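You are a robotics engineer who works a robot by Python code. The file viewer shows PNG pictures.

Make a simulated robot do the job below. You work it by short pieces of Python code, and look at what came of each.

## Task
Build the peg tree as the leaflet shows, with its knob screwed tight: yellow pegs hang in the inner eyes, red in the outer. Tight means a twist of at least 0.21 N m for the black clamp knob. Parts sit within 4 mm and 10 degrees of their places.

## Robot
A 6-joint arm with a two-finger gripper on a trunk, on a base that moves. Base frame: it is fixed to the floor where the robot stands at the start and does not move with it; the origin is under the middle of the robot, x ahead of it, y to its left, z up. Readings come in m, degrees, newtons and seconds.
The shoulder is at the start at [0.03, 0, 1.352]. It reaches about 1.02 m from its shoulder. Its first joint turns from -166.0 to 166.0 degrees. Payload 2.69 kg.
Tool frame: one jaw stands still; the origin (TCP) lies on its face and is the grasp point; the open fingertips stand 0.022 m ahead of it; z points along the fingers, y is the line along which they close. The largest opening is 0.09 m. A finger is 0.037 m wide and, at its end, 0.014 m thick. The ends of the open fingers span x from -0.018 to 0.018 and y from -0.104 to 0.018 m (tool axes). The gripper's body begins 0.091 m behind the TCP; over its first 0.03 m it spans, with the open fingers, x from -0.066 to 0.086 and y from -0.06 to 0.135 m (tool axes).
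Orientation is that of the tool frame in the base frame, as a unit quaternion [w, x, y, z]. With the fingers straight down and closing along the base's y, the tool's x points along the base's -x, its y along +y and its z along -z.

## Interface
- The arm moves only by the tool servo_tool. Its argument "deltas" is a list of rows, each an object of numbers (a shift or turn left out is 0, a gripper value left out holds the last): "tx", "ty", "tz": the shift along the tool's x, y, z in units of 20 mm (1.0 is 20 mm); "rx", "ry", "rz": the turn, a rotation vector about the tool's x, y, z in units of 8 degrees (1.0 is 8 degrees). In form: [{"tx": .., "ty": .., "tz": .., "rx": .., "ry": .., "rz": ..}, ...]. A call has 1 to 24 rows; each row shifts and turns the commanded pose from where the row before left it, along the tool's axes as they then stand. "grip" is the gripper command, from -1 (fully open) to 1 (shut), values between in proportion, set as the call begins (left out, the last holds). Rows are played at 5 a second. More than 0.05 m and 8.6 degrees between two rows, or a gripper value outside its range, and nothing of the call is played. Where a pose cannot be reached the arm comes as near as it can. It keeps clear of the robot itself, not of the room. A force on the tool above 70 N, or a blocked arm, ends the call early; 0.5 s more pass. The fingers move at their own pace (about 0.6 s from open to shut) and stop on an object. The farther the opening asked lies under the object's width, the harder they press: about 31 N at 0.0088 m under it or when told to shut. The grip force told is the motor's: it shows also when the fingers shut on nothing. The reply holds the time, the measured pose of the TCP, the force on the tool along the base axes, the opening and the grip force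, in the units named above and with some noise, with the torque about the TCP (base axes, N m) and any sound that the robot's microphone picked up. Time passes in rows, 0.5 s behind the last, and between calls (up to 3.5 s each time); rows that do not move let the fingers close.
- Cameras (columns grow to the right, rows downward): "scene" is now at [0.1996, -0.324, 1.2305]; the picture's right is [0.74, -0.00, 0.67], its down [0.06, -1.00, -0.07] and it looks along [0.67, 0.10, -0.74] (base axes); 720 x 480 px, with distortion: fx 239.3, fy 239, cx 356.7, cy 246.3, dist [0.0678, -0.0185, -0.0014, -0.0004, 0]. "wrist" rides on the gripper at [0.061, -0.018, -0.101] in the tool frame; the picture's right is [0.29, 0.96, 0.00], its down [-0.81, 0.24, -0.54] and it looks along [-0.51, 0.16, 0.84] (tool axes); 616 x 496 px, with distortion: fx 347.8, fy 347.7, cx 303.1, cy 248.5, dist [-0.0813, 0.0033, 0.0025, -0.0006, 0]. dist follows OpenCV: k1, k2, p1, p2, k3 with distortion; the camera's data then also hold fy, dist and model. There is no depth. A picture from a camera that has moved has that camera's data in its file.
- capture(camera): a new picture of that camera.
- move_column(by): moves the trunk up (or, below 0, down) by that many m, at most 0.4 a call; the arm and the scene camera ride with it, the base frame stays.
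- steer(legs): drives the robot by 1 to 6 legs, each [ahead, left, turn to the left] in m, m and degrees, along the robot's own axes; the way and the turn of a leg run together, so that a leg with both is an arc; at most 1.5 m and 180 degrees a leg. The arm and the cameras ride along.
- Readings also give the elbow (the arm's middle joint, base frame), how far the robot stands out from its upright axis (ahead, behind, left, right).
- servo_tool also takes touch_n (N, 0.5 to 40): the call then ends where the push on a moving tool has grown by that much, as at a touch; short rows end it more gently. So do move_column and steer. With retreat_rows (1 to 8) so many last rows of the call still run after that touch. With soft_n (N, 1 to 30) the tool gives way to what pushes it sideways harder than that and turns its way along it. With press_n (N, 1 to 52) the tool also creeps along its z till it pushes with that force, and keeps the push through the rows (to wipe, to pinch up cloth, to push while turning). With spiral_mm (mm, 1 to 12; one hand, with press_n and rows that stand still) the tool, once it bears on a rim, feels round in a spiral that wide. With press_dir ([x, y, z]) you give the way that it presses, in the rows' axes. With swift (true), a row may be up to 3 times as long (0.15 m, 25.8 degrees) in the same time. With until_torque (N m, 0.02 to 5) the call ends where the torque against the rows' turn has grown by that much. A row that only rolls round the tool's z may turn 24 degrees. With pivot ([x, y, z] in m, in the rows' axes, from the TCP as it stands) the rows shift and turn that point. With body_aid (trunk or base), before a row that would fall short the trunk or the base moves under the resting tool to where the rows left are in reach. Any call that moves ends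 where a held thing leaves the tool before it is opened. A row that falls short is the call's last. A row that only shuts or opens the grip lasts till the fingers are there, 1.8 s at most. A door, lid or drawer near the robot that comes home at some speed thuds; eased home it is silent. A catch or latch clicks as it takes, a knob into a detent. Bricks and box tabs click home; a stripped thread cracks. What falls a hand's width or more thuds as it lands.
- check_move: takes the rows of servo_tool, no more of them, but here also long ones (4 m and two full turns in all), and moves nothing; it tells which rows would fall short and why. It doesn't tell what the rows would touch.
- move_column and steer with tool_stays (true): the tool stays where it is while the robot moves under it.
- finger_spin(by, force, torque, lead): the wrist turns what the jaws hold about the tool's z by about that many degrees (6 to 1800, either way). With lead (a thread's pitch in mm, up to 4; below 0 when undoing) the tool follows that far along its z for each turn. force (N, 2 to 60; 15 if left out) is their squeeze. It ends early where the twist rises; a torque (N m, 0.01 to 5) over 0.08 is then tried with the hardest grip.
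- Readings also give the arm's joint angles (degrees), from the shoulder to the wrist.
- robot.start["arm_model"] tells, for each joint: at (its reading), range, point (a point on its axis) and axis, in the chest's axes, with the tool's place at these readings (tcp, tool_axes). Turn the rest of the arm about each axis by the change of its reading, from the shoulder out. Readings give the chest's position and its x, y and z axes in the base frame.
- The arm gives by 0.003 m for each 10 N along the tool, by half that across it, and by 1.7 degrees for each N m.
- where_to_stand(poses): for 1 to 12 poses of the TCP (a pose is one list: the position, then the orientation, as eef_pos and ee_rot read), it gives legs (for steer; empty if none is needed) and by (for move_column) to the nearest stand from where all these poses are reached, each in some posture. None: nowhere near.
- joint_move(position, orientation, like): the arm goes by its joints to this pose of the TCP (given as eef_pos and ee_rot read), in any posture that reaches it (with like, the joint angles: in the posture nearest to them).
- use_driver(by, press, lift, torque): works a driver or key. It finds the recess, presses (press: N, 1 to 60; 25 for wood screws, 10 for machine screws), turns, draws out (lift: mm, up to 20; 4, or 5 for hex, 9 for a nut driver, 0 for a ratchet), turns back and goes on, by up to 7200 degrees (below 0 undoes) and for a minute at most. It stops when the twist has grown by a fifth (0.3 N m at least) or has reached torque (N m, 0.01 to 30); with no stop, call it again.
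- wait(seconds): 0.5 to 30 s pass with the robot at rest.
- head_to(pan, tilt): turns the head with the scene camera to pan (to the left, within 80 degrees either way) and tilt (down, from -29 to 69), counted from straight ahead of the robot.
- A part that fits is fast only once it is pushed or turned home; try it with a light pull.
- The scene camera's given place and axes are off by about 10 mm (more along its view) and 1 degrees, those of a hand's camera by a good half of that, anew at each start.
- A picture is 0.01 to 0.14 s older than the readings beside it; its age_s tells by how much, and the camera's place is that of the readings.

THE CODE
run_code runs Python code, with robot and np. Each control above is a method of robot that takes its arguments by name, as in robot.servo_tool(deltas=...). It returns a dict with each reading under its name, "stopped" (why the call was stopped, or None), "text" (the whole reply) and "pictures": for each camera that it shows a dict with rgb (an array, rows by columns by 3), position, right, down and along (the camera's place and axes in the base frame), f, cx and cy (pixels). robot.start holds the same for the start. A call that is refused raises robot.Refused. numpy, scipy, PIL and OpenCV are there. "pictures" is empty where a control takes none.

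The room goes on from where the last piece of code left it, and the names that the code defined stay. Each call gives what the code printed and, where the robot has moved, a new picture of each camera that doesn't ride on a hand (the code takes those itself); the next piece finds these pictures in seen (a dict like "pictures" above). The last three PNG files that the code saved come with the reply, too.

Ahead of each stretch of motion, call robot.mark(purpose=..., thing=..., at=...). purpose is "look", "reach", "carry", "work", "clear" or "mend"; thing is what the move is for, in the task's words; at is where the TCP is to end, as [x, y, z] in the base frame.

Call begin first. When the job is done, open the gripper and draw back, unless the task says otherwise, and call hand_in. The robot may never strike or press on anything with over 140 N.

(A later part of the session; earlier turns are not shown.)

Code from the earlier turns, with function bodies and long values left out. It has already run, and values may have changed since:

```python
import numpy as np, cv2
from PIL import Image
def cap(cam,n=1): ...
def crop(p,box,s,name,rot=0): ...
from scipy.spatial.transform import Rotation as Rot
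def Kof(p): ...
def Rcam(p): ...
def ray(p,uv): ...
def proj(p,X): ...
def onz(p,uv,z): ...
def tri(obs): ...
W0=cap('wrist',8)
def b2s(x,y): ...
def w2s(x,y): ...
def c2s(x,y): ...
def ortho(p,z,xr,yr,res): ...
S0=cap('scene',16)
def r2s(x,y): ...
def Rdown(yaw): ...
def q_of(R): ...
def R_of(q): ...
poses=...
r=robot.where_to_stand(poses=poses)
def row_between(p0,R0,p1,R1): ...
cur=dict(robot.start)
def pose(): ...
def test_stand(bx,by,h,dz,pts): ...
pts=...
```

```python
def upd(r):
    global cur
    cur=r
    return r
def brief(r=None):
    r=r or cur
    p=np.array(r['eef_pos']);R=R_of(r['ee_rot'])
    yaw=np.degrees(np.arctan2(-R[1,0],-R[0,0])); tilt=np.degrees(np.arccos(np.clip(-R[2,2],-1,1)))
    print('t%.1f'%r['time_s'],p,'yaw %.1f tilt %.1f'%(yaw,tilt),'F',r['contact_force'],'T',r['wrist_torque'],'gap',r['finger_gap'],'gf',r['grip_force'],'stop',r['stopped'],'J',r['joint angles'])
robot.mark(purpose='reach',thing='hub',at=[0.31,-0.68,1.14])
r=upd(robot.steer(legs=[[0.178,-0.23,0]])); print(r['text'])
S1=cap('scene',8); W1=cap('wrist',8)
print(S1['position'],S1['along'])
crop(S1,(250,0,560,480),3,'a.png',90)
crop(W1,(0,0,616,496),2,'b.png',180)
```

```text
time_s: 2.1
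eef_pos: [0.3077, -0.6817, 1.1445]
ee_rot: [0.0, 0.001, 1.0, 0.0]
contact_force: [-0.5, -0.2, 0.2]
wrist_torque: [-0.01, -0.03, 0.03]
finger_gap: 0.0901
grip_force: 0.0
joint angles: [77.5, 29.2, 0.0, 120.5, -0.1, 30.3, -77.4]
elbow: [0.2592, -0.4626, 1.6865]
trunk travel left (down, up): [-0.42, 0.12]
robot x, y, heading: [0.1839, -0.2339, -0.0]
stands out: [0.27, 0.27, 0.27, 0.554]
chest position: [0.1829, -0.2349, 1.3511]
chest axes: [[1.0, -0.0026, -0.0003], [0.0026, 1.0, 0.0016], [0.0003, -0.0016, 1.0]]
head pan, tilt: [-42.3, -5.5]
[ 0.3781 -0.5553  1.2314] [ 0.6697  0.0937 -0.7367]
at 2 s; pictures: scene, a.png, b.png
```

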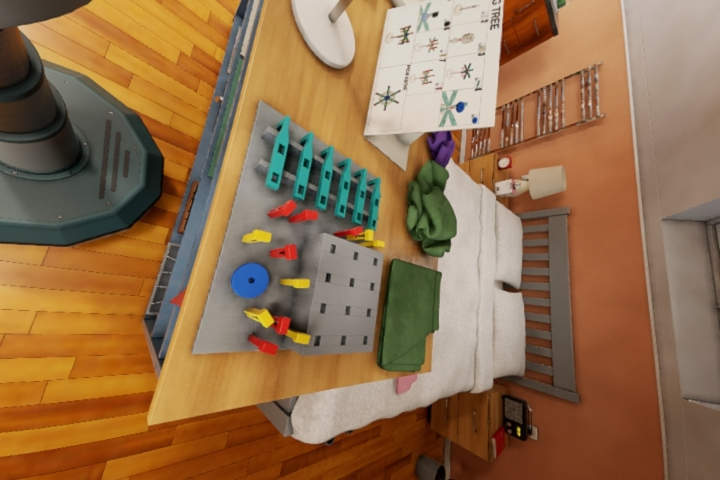

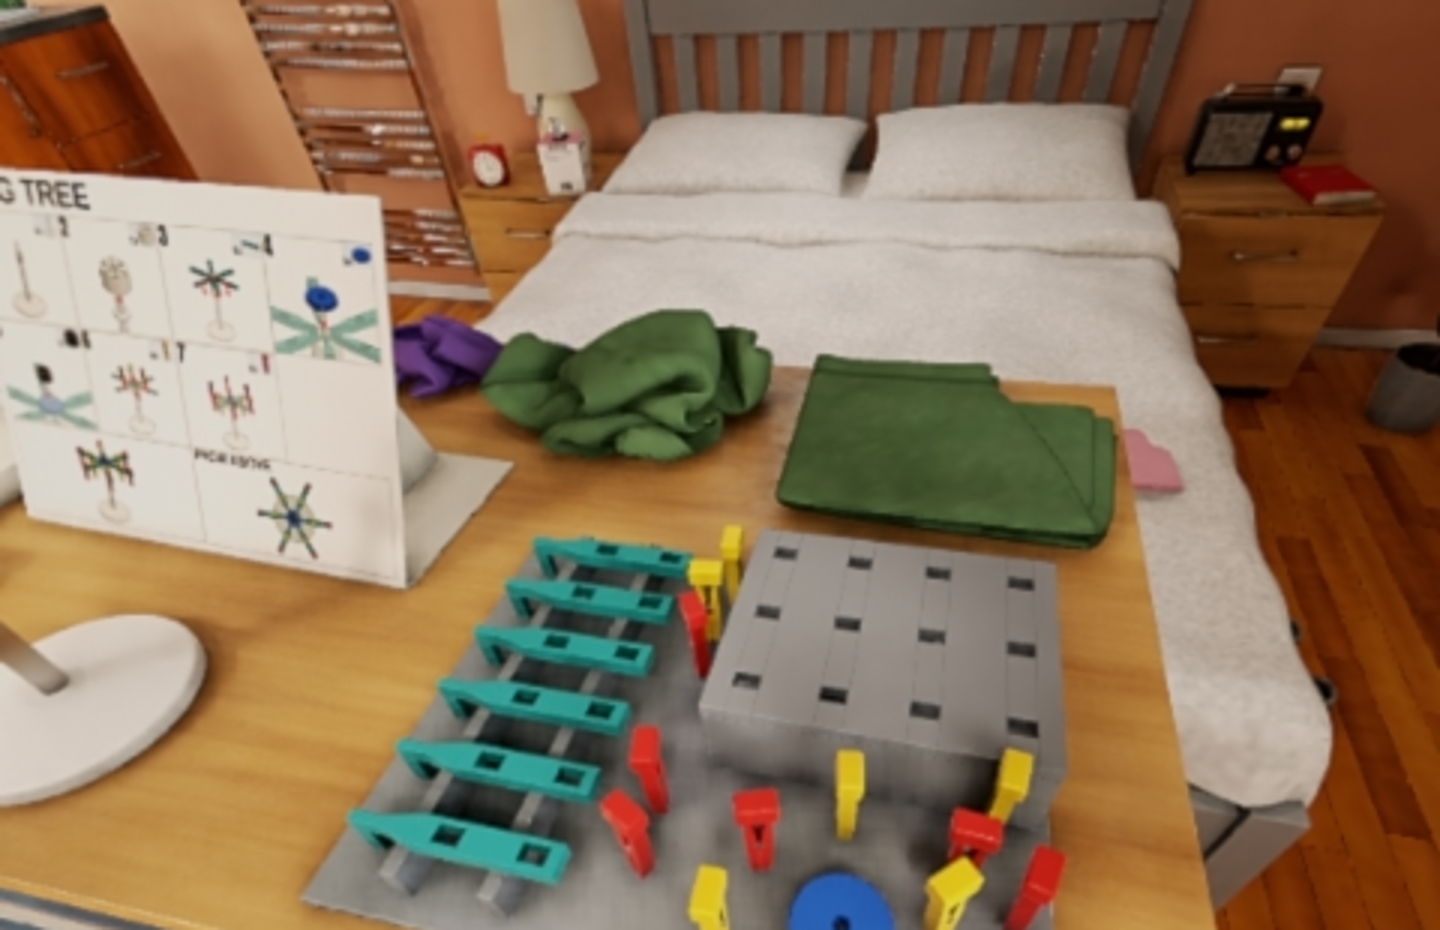

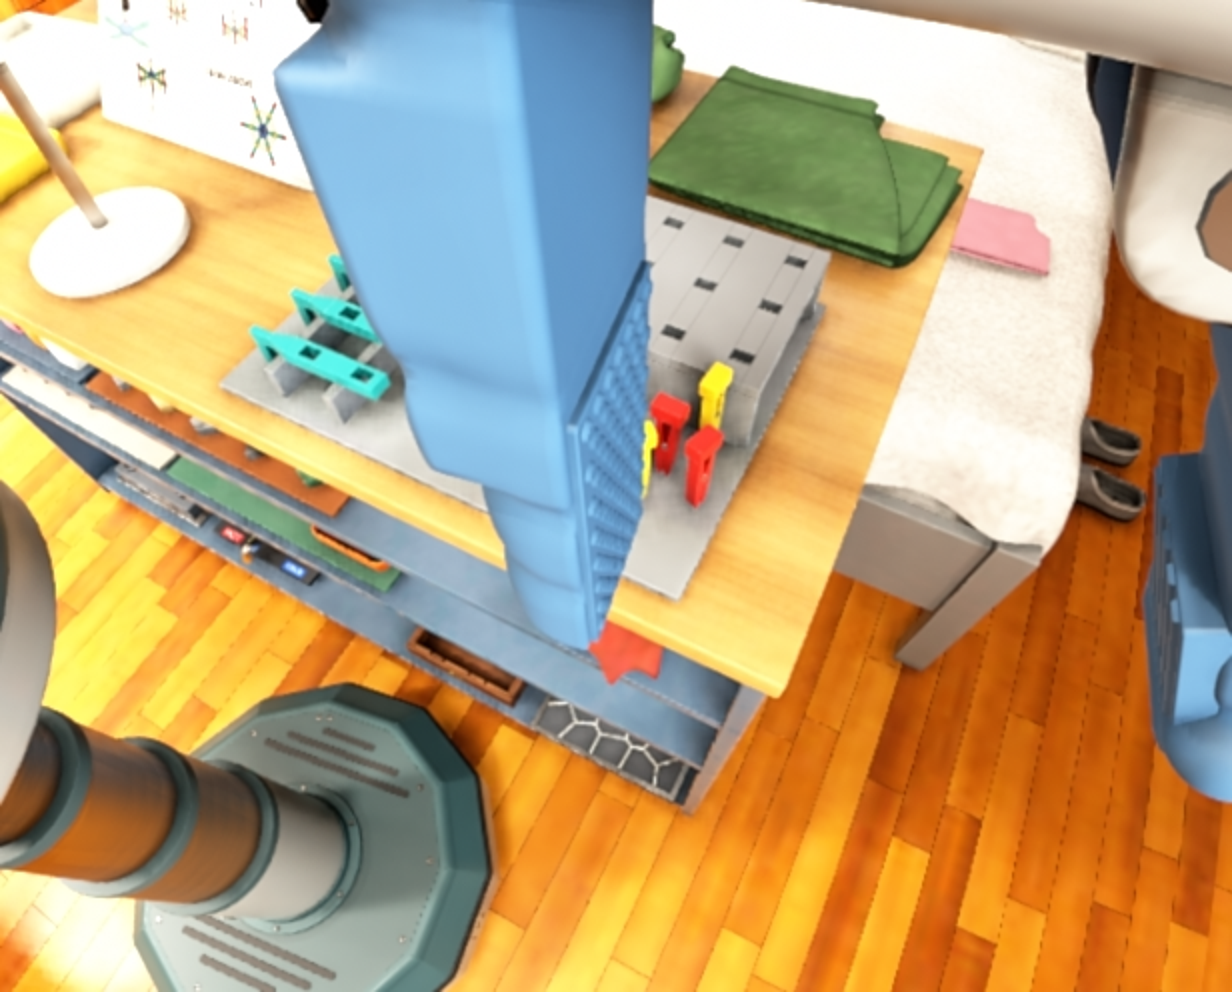

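```python
def yaw_of(R): return np.degrees(np.arctan2(-R[1,0],-R[0,0]))
def plan(wps,step=0.04,rstep=8.0,blend=0.04,start=None,ease=True,nmin=1):
    """wps: list of (x,y,z,yaw), tool straight down. returns list of (p,R)"""
    p0,R0=start or pose()
    y0=yaw_of(R0)
    ref=cur['joint angles'][0]+cur['joint angles'][6]   # about -yaw
    y0+=360*np.round((-ref-y0)/360)
    W=[np.r_[p0,y0]]+[np.array(w,float) for w in wps]
    pts=[W[0]]
    for i in range(1,len(W)-1):
        a,b,c=W[i-1],W[i],W[i+1]
        la=np.linalg.norm((b-a)[:3])+1e-9; lc=np.linalg.norm((c-b)[:3])+1e-9
        fa=min(blend/la,0.5); fc=min(blend/lc,0.5)
        A=b+(a-b)*fa; C=b+(c-b)*fc
        for t in np.linspace(0,1,12): pts.append((1-t)**2*A+2*t*(1-t)*b+t*t*C)
    pts.append(W[-1]); pts=np.array(pts)
    d=np.diff(pts,axis=0); cost=np.maximum(np.linalg.norm(d[:,:3],axis=1)/step,np.abs(d[:,3])/rstep)+1e-9
    s=np.r_[0,np.cumsum(cost)]; L=s[-1]
    if ease and L>1.5:
        n=int(np.ceil(L+1.2)); w=np.ones(n); w[0]=0.5; w[-1]=0.35
        if n>4: w[-2]=0.8
        while L/w.sum()>1.0: w=np.insert(w,1,1.0)
    else: w=np.ones(max(nmin,int(np.ceil(L))))
    ss=np.cumsum(w)/w.sum()*L
    Q=np.stack([np.interp(ss,s,pts[:,k]) for k in range(4)],1)
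    return (p0,R0),[(q[:3],Rdown(q[3])) for q in Q]
def rows_of(st,path):
    p0,R0=st; rows=[]
    for p1,R1 in path:
        rows.append(row_between(p0,R0,p1,R1)); p0,R0=p1,R1
    return rows
def gripcmd(gap): return float(np.clip(1-2*gap/0.09,-1,1))
def go(wps,gap=None,step=0.04,rstep=8.0,blend=0.04,check=True,hold=0,ease=True,nmin=1,**kw):
    st,path=plan(wps,step,rstep,blend,ease=ease,nmin=nmin)
    rows=rows_of(st,path)+[dict(tx=0.0)]*hold
    if gap is not None: kw['grip']=gripcmd(gap)
    for i in range(0,len(rows),24):
        rr=rows[i:i+24]
        if check:
            t=robot.check_move(deltas=rr)['text']
            if 'every row is in reach' not in t: print('CHECK:',t); return None
        r=upd(robot.servo_tool(deltas=rr,**kw))
        if r['stopped']: break
    brief(); print('   err mm',np.round((np.array(cur['eef_pos'])-path[-1][0])*1000,1),'rows',len(rows))
    return cur
views={}
def snap(name,n=4):
    p=cap('wrist',n); p['tcp'],p['R']=pose(); p['gap']=cur['finger_gap']; views[name]=p; return p
W1['tcp'],W1['R']=pose(); views['W1']=W1
robot.mark(purpose='reach',thing='hub',at=[0.52,-0.60,1.03])
go([(0.42,-0.68,1.10,0),(0.52,-0.60,1.03,0)])
p=snap('A1'); crop(p,(0,0,616,496),2,'a.png',180)
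```

```text
t4.9 [ 0.5206 -0.5993  1.0286] yaw -0.1 tilt 0.2 F [0.1, 0.2, -0.1] T [-0.01, 0.02, 0.01] gap 0.0901 gf 0.0 stop None J [49.6, 45.3, 0.0, 115.5, 0.0, 19.2, -49.6]
   err mm [ 0.6  0.7 -1.4] rows 8
at 5 s; pictures: scene, a.png
```

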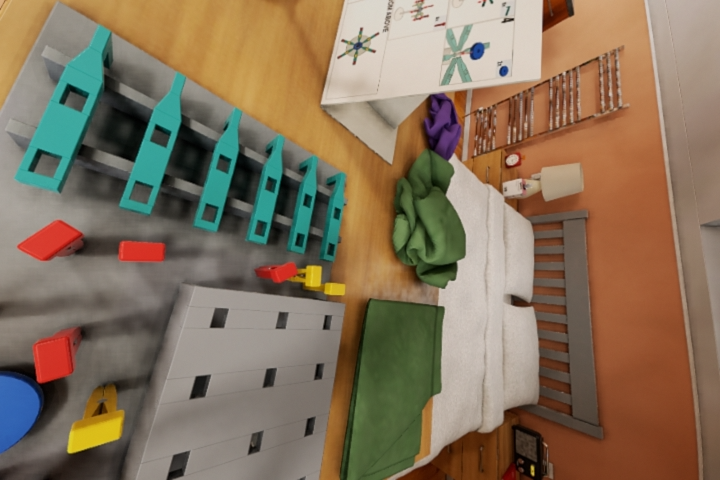

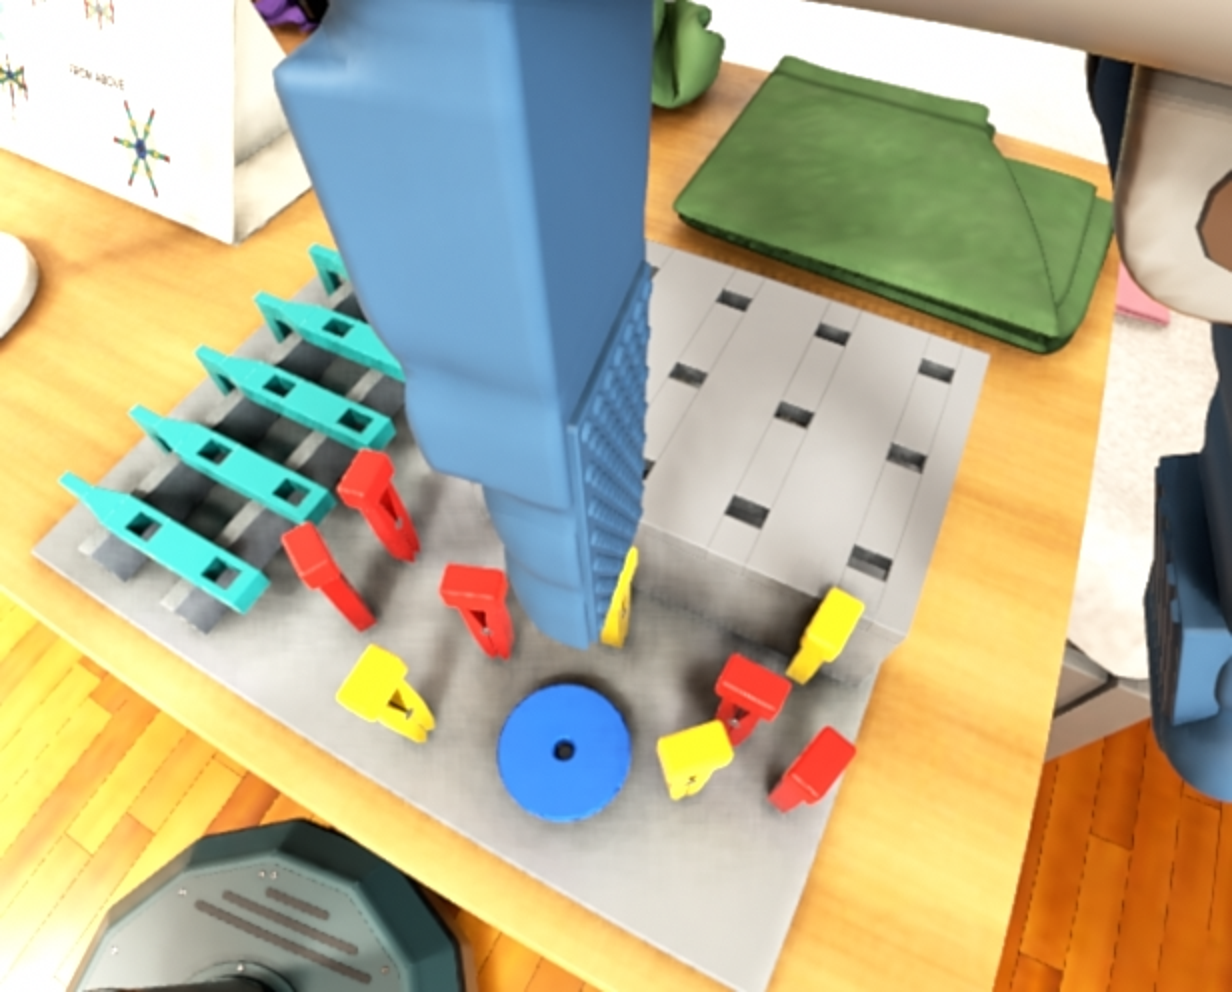

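```python
def snaps(name,n=4):
    p=cap('scene',n); p['tcp'],p['R']=pose(); p['gap']=cur['finger_gap']; p['head']=cur['head pan, tilt']; views[name]=p; return p
S0['tcp'],S0['R']=np.array(robot.start['eef_pos']),R_of(robot.start['ee_rot']); W0['tcp'],W0['R']=S0['tcp'],S0['R']
S1['tcp'],S1['R']=W1['tcp'],W1['R']; views.update(S0=S0,S1=S1,W0=W0)
s=snaps('sA1')
for k in ['S0','S1','sA1','W0','W1','A1']:
    v=views[k]; print(k,v['position'],v['R'].T@(v['position']-v['tcp']),v['R'].T@v['along'],v['R'].T@v['right'])
print(cur['text'])
crop(s,(0,0,480,480),2.6,'a.png',90)
```

```text
S0 [ 0.1996 -0.324   1.2305] [-0.0689  0.1241 -0.087 ] [-0.6707  0.0962  0.7355] [-0.739  -0.0006 -0.6738]
S1 [ 0.3781 -0.5553  1.2314] [-0.0701  0.1265 -0.0869] [-0.6695  0.095   0.7367] [-0.7401 -0.0012 -0.6725]
sA1 [ 0.5904 -0.4741  1.1155] [-0.0694  0.1255 -0.0868] [-0.67    0.095   0.7363] [-0.7397 -0.0005 -0.673 ]
W0 [ 0.0694 -0.4677  1.2438] [ 0.0613 -0.0196 -0.1001] [-0.515   0.1549  0.8431] [ 0.287   0.9579 -0.0006]
W1 [ 0.2469 -0.6973  1.2452] [ 0.0608 -0.0157 -0.1007] [-0.5114  0.1552  0.8452] [ 0.287   0.9579 -0.0023]
A1 [ 0.4599 -0.6165  1.1301] [ 0.0609 -0.0171 -0.1014] [-0.5143  0.1535  0.8438] [0.2887 0.9574 0.0017]
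time_s: 4.9
eef_pos: [0.5206, -0.5993, 1.0286]
ee_rot: [-0.001, 0.001, 1.0, 0.001]
contact_force: [0.1, 0.2, -0.1]
wrist_torque: [-0.01, 0.02, 0.01]
finger_gap: 0.0901
grip_force: 0.0
joint angles: [49.6, 45.3, 0.0, 115.5, 0.0, 19.2, -49.6]
elbow: [0.4152, -0.4739, 1.6094]
joints allow a turn about the tool's z of: [220.0, -120.0]
trunk travel left (down, up): [-0.42, 0.12]
robot x, y, heading: [0.1837, -0.2336, -0.0]
stands out: [0.43, 0.27, 0.27, 0.473]
chest position: [0.1834, -0.2356, 1.3512]
chest axes: [[1.0, -0.0026, -0.0023], [0.0026, 1.0, 0.0022], [0.0022, -0.0022, 1.0]]
head pan, tilt: [-42.3, -5.5]
at 5 s; pictures: a.png
```

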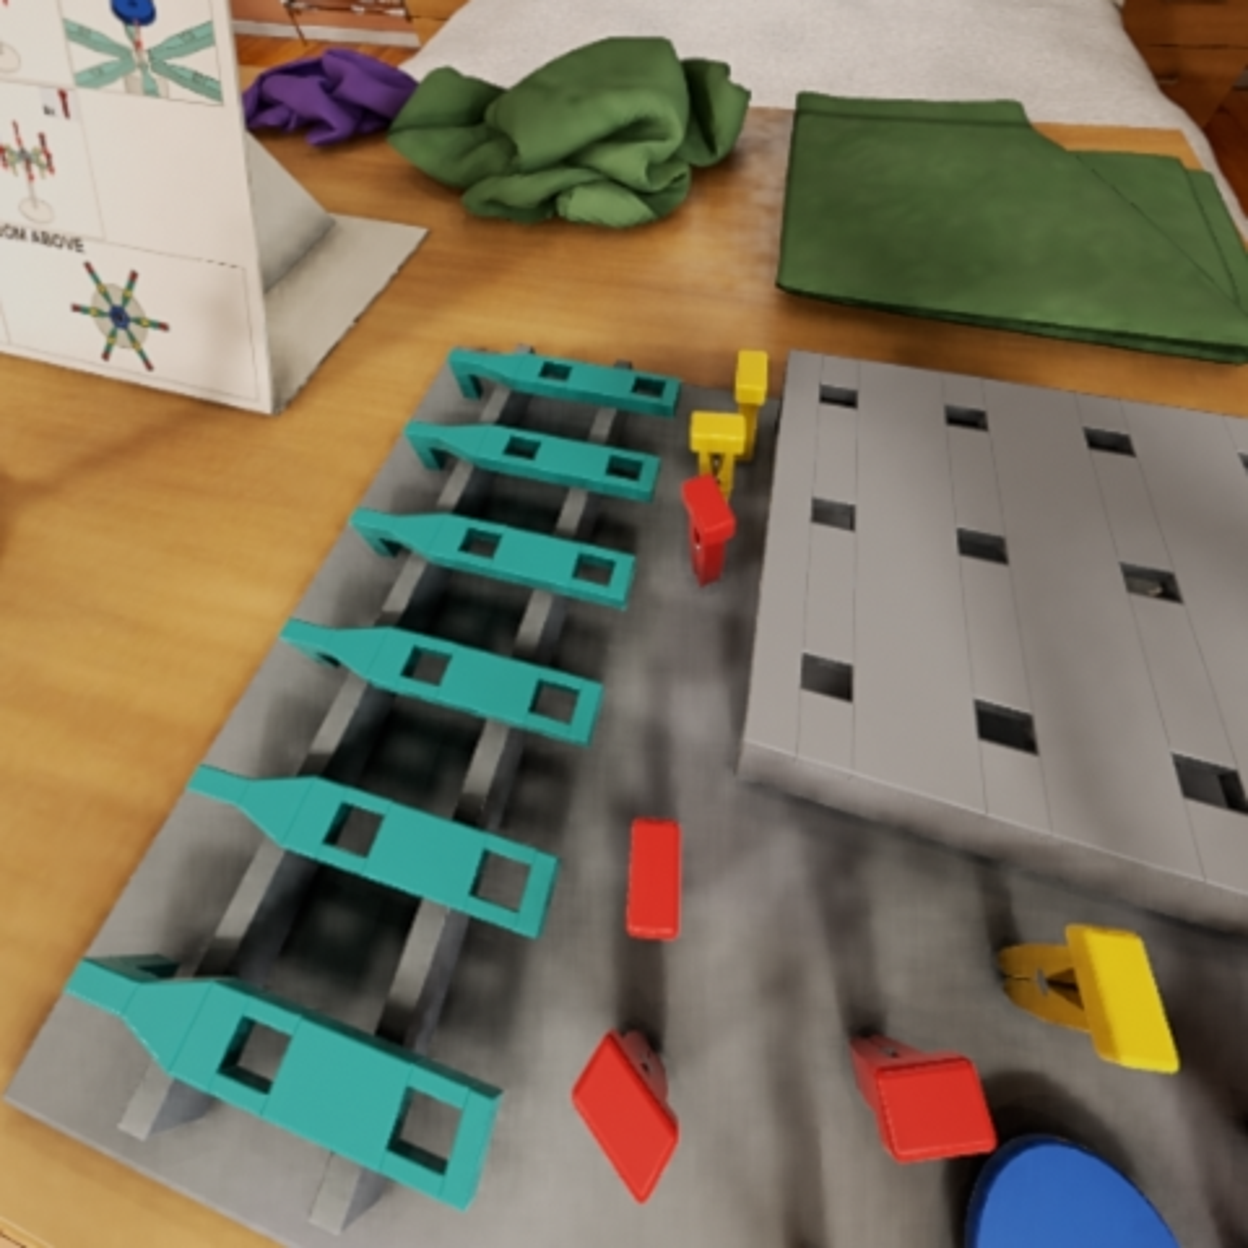

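```python
for i in range(4):
    q=robot.capture(camera='wrist'); print(q['pictures']['wrist']['position'],q['pictures']['wrist']['along'],q['text'],q['taken'])
robot.mark(purpose='look',thing='hub',at=[0.52,-0.60,1.03])
r=upd(robot.head_to(pan=20,tilt=32)); brief(); print(cur['head pan, tilt'])
s=snaps('sA1b'); print(s['R'].T@(s['position']-s['tcp']),s['R'].T@s['along'],s['R'].T@s['right'])
crop(s,(0,0,720,480),2,'a.png')
```

```text
[ 0.4599 -0.6165  1.1301] [ 0.5129  0.1542 -0.8445] taken 
[ 0.4599 -0.6165  1.1301] [ 0.5129  0.1542 -0.8445] taken 
[ 0.4599 -0.6165  1.1301] [ 0.5129  0.1542 -0.8445] taken 
[ 0.4599 -0.6165  1.1301] [ 0.5129  0.1542 -0.8445] taken 
t6.6 [ 0.5207 -0.5994  1.029 ] yaw 0.0 tilt 0.2 F [0.7, -0.1, -0.1] T [-0.01, -0.01, 0.0] gap 0.0901 gf 0.1 stop None J [49.6, 45.3, 0.0, 115.5, 0.0, 19.2, -49.6]
[20.0, 31.9]
[ 0.0343  0.0564 -0.0661] [ 0.2913 -0.5278  0.7978] [-0.9399 -0.0025  0.3415]
at 7 s; pictures: scene, a.png
```

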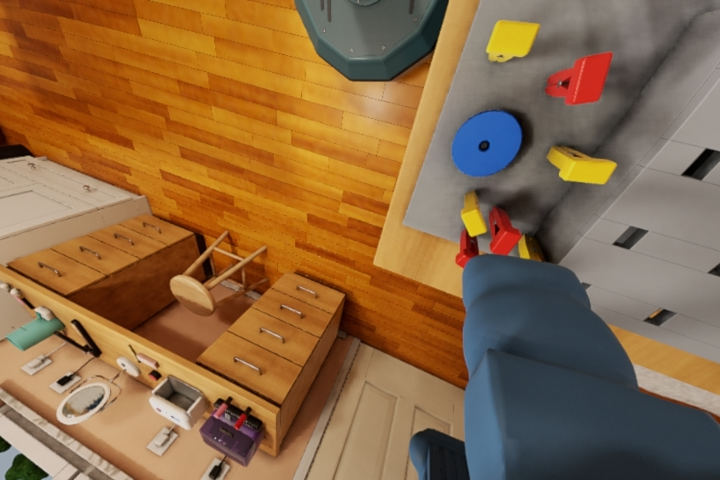

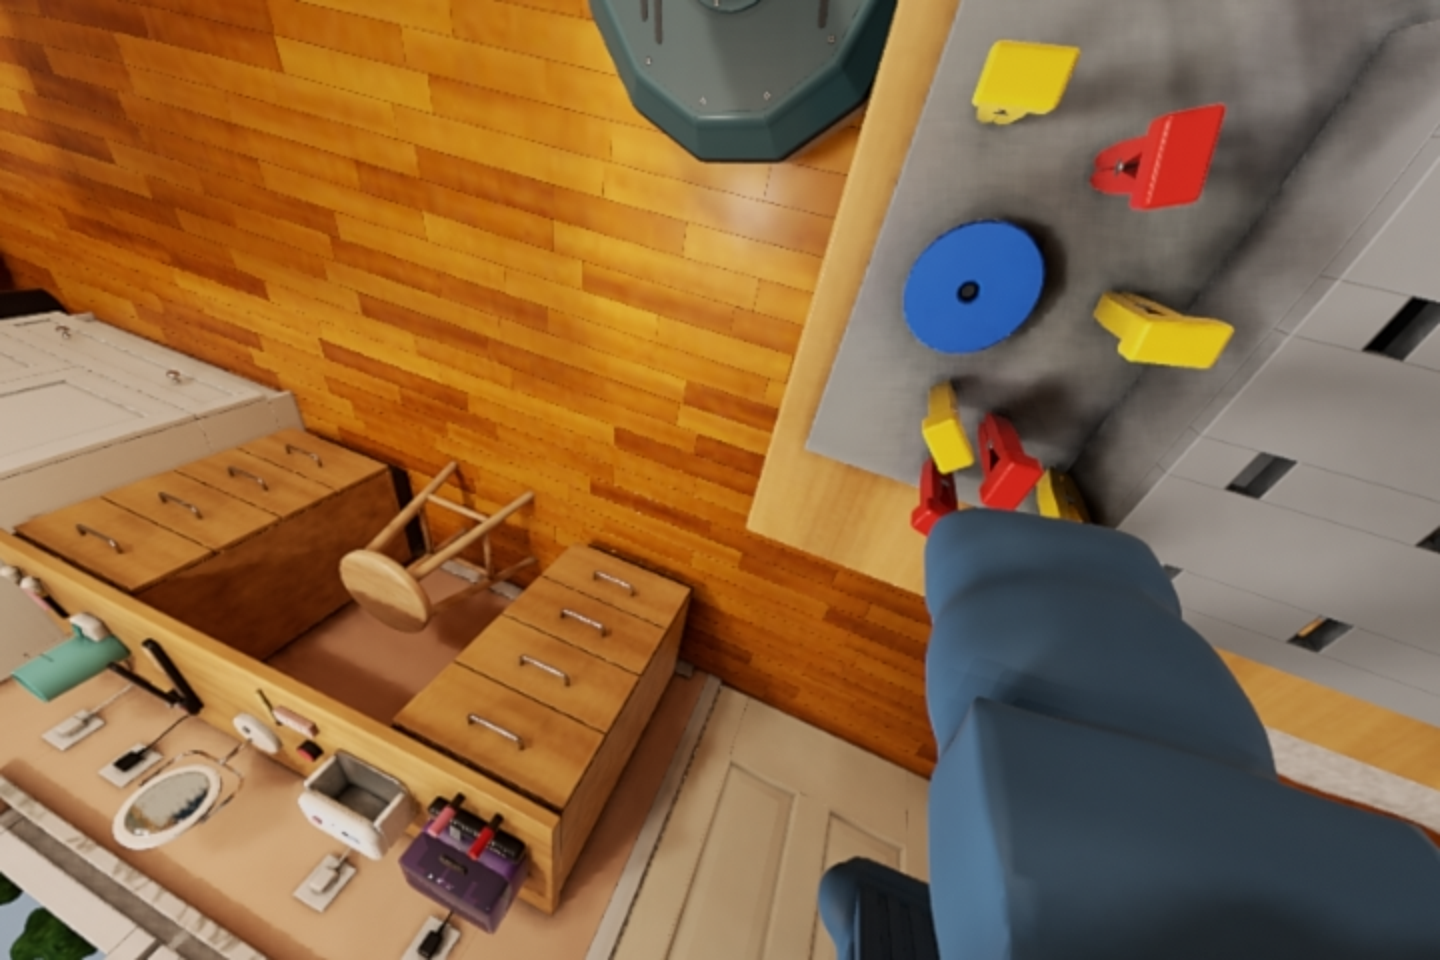

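```python
p=snap('A1b'); crop(p,(0,0,616,496),2,'a.png',180)
print(cur['text'])
d=np.abs(p['rgb'].astype(int)-views['A1']['rgb'].astype(int)).sum(2); Image.fromarray(np.clip(d*2,0,255).astype(np.uint8)).rotate(180).save('b.png')
```

```text
time_s: 6.6
eef_pos: [0.5207, -0.5994, 1.029]
ee_rot: [-0.001, 0.0, 1.0, 0.001]
contact_force: [0.7, -0.1, -0.1]
wrist_torque: [-0.01, -0.01, 0.0]
finger_gap: 0.0901
grip_force: 0.1
joint angles: [49.6, 45.3, 0.0, 115.5, 0.0, 19.2, -49.6]
elbow: [0.4152, -0.4739, 1.6094]
trunk travel left (down, up): [-0.42, 0.12]
robot x, y, heading: [0.1837, -0.2336, -0.1]
stands out: [0.402, 0.27, 0.27, 0.473]
chest position: [0.1834, -0.2356, 1.3512]
chest axes: [[1.0, -0.0026, -0.0023], [0.0026, 1.0, 0.0022], [0.0023, -0.0022, 1.0]]
head pan, tilt: [20.0, 31.9]
at 7 s; pictures: a.png, b.png
```

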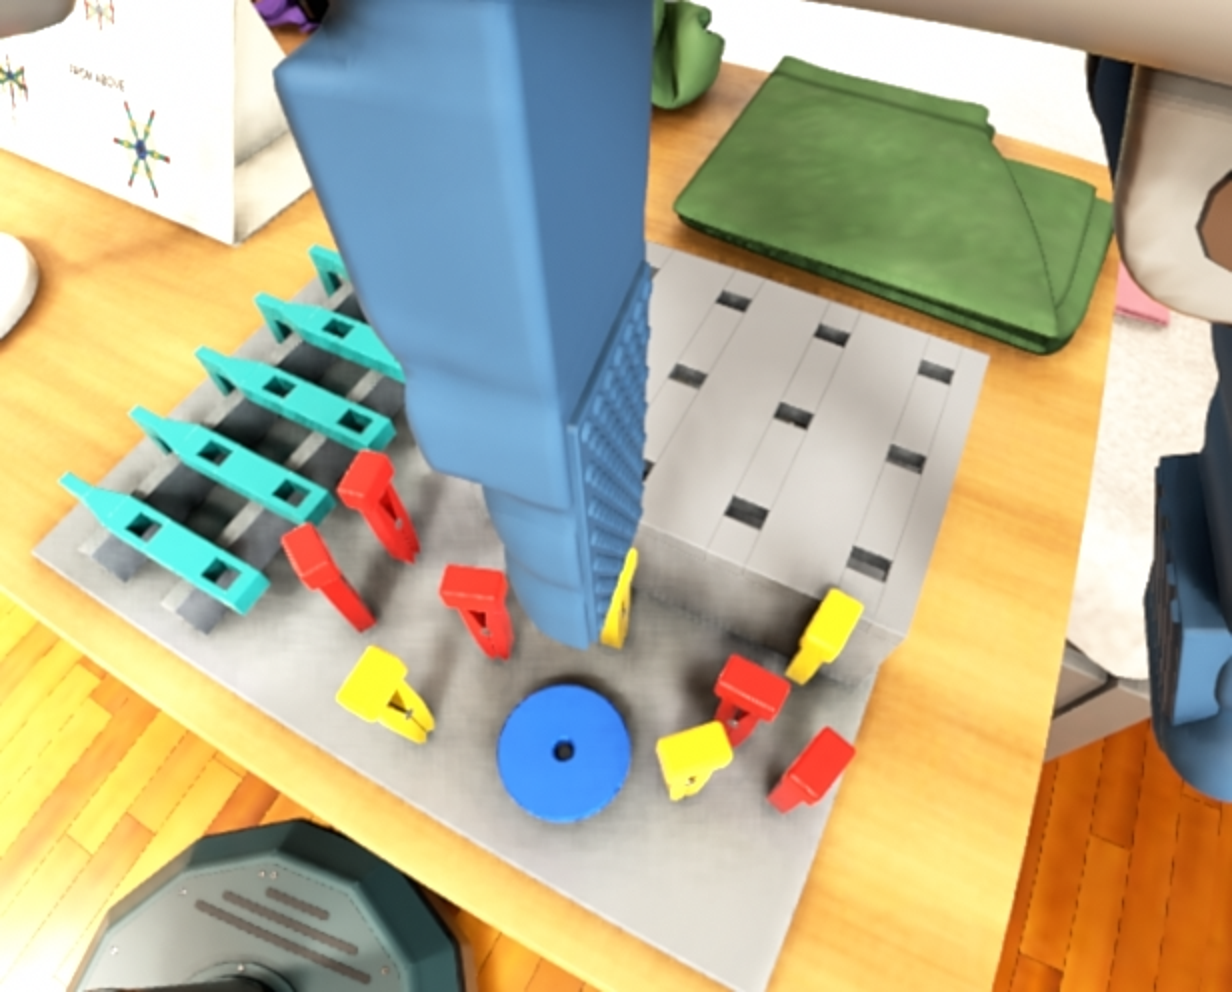

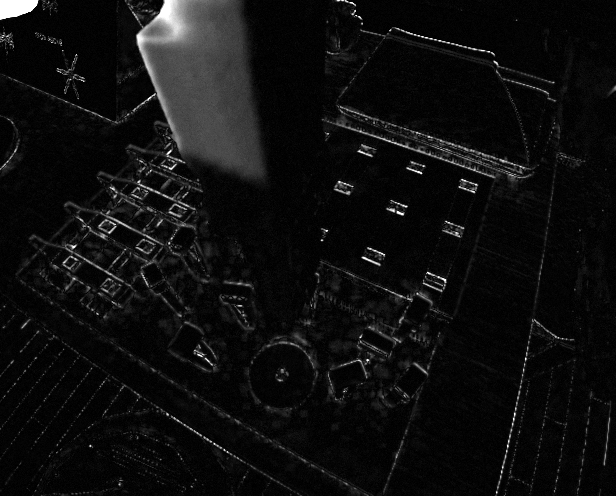

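```python
robot.mark(purpose='reach',thing='hub',at=[0.83,-0.60,1.02])
go([(0.83,-0.60,1.02,0)])
p=snap('A2'); crop(p,(0,0,616,496),2,'a.png',180)
s=snaps('sA2'); crop(s,(240,0,720,480),2.5,'b.png',90)
```

```text
t9.0 [ 0.8317 -0.6015  1.0214] yaw -0.1 tilt 0.5 F [0.2, 0.7, 0.8] T [0.02, -0.02, 0.0] gap 0.0901 gf 0.0 stop None J [30.5, 69.6, 0.0, 57.2, 0.0, 53.3, -30.5]
   err mm [ 1.7 -1.5  1.4] rows 10
at 9 s; pictures: scene, a.png, b.png
```

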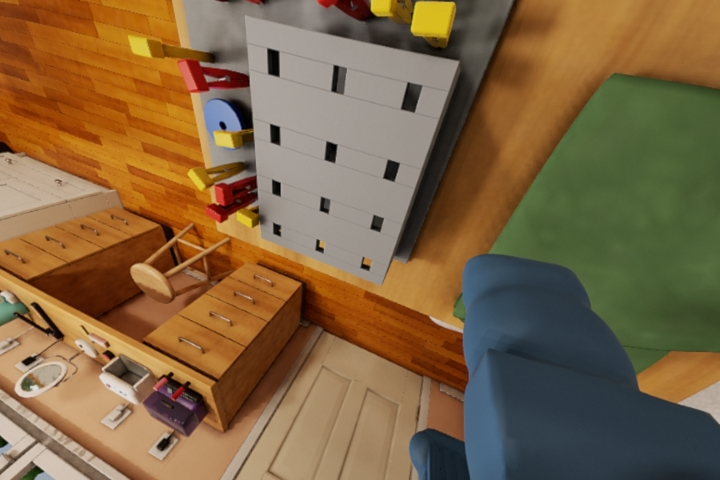

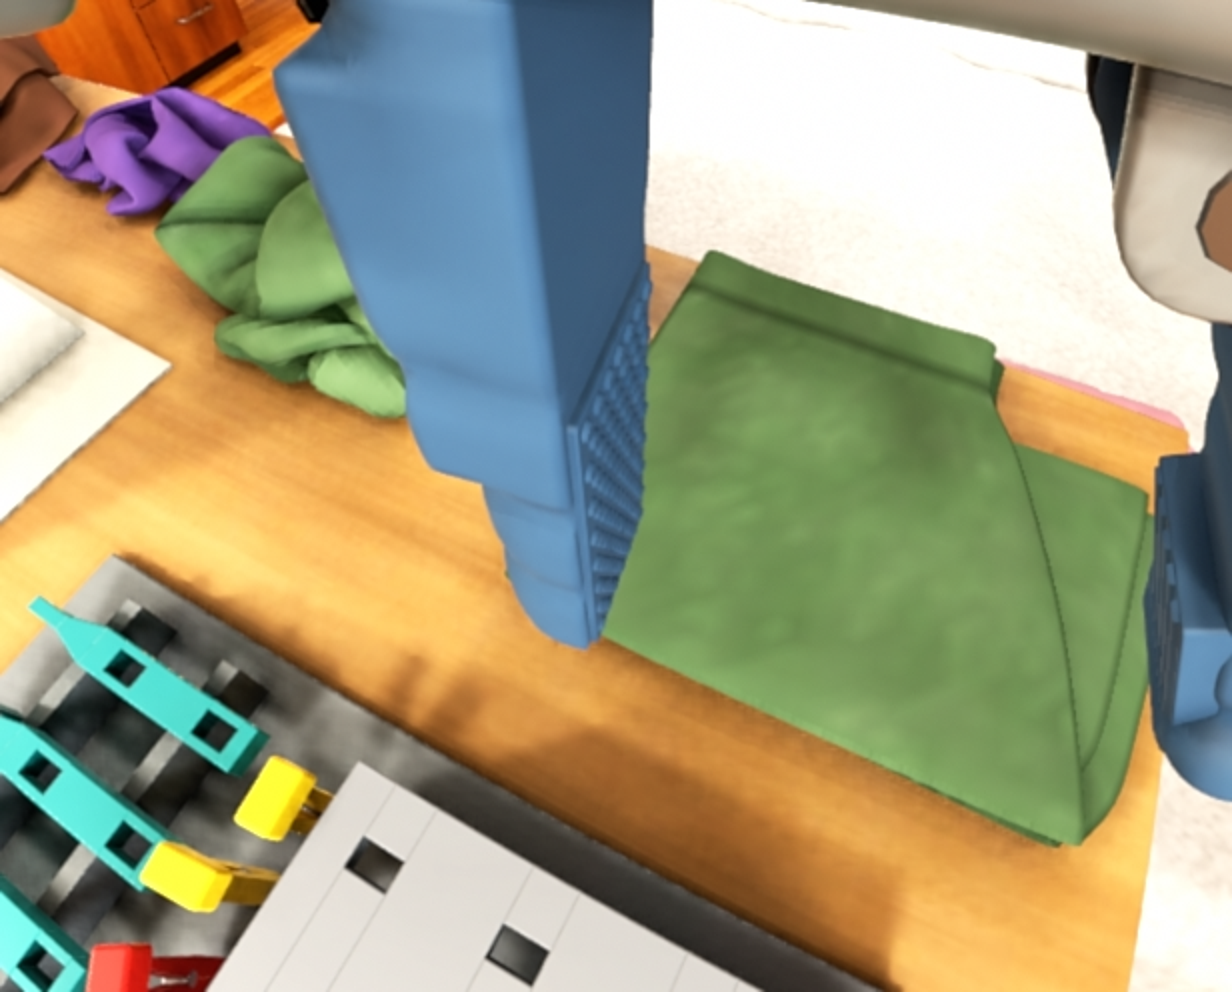

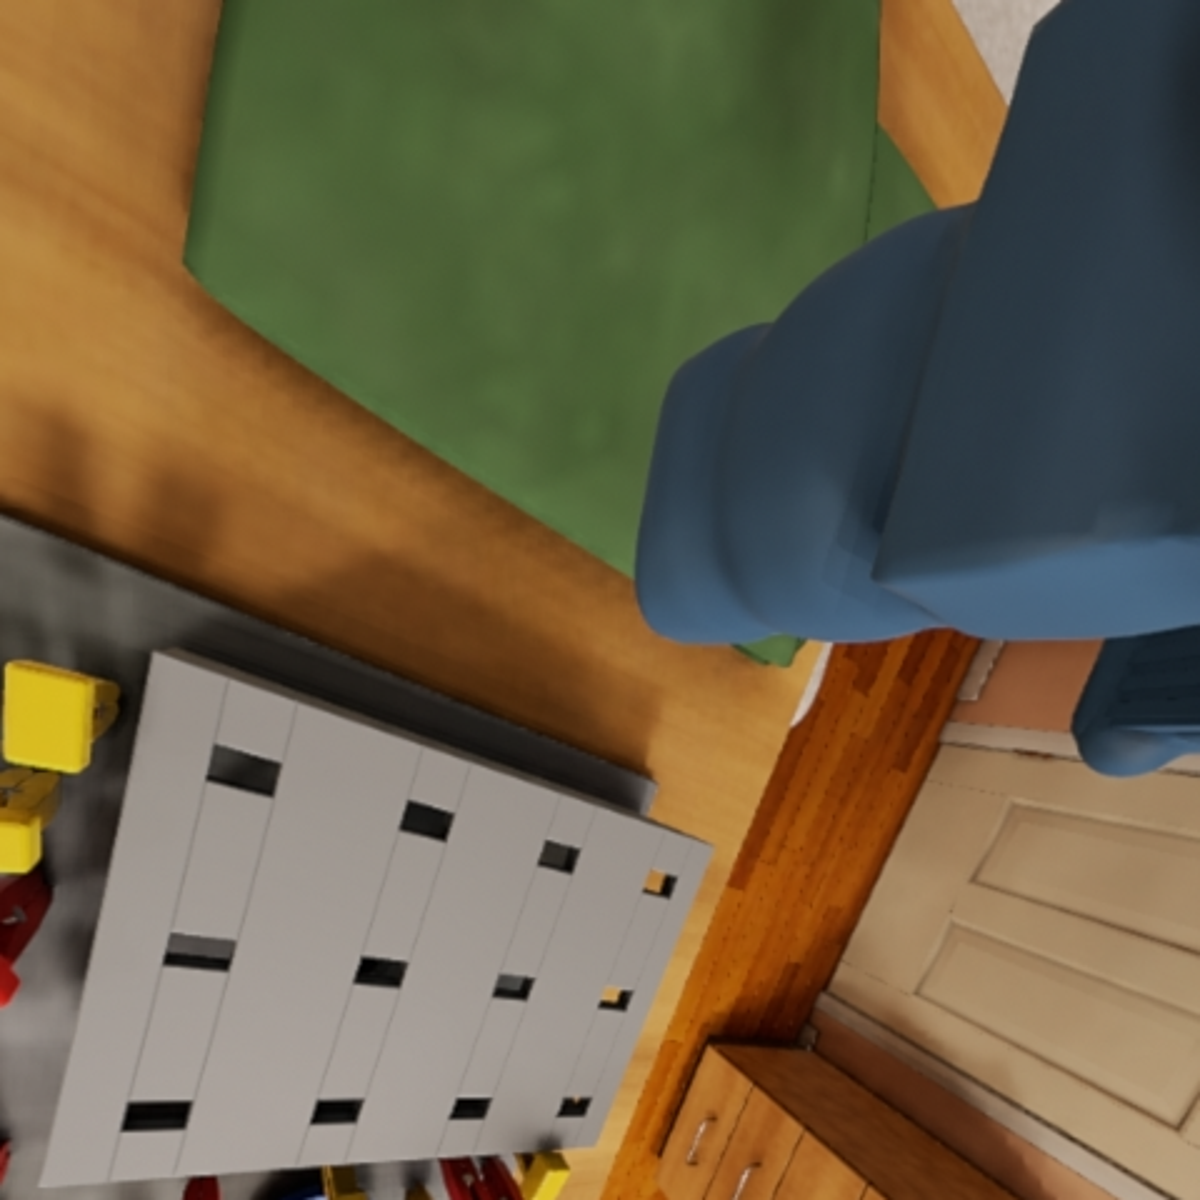

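```python
def gam(p,g=0.55):
    return (255*(p['rgb']/255.)**g).astype(np.uint8)
crop(gam(views['sA1']),(130,270,360,480),5.5,'a.png',90)
crop(gam(views['W1']),(180,250,310,410),8,'b.png',180)
crop(gam(views['sA2']),(230,0,480,300),4.5,'c.png',90)
```

```text
at 9 s; pictures: a.png, b.png, c.png
```

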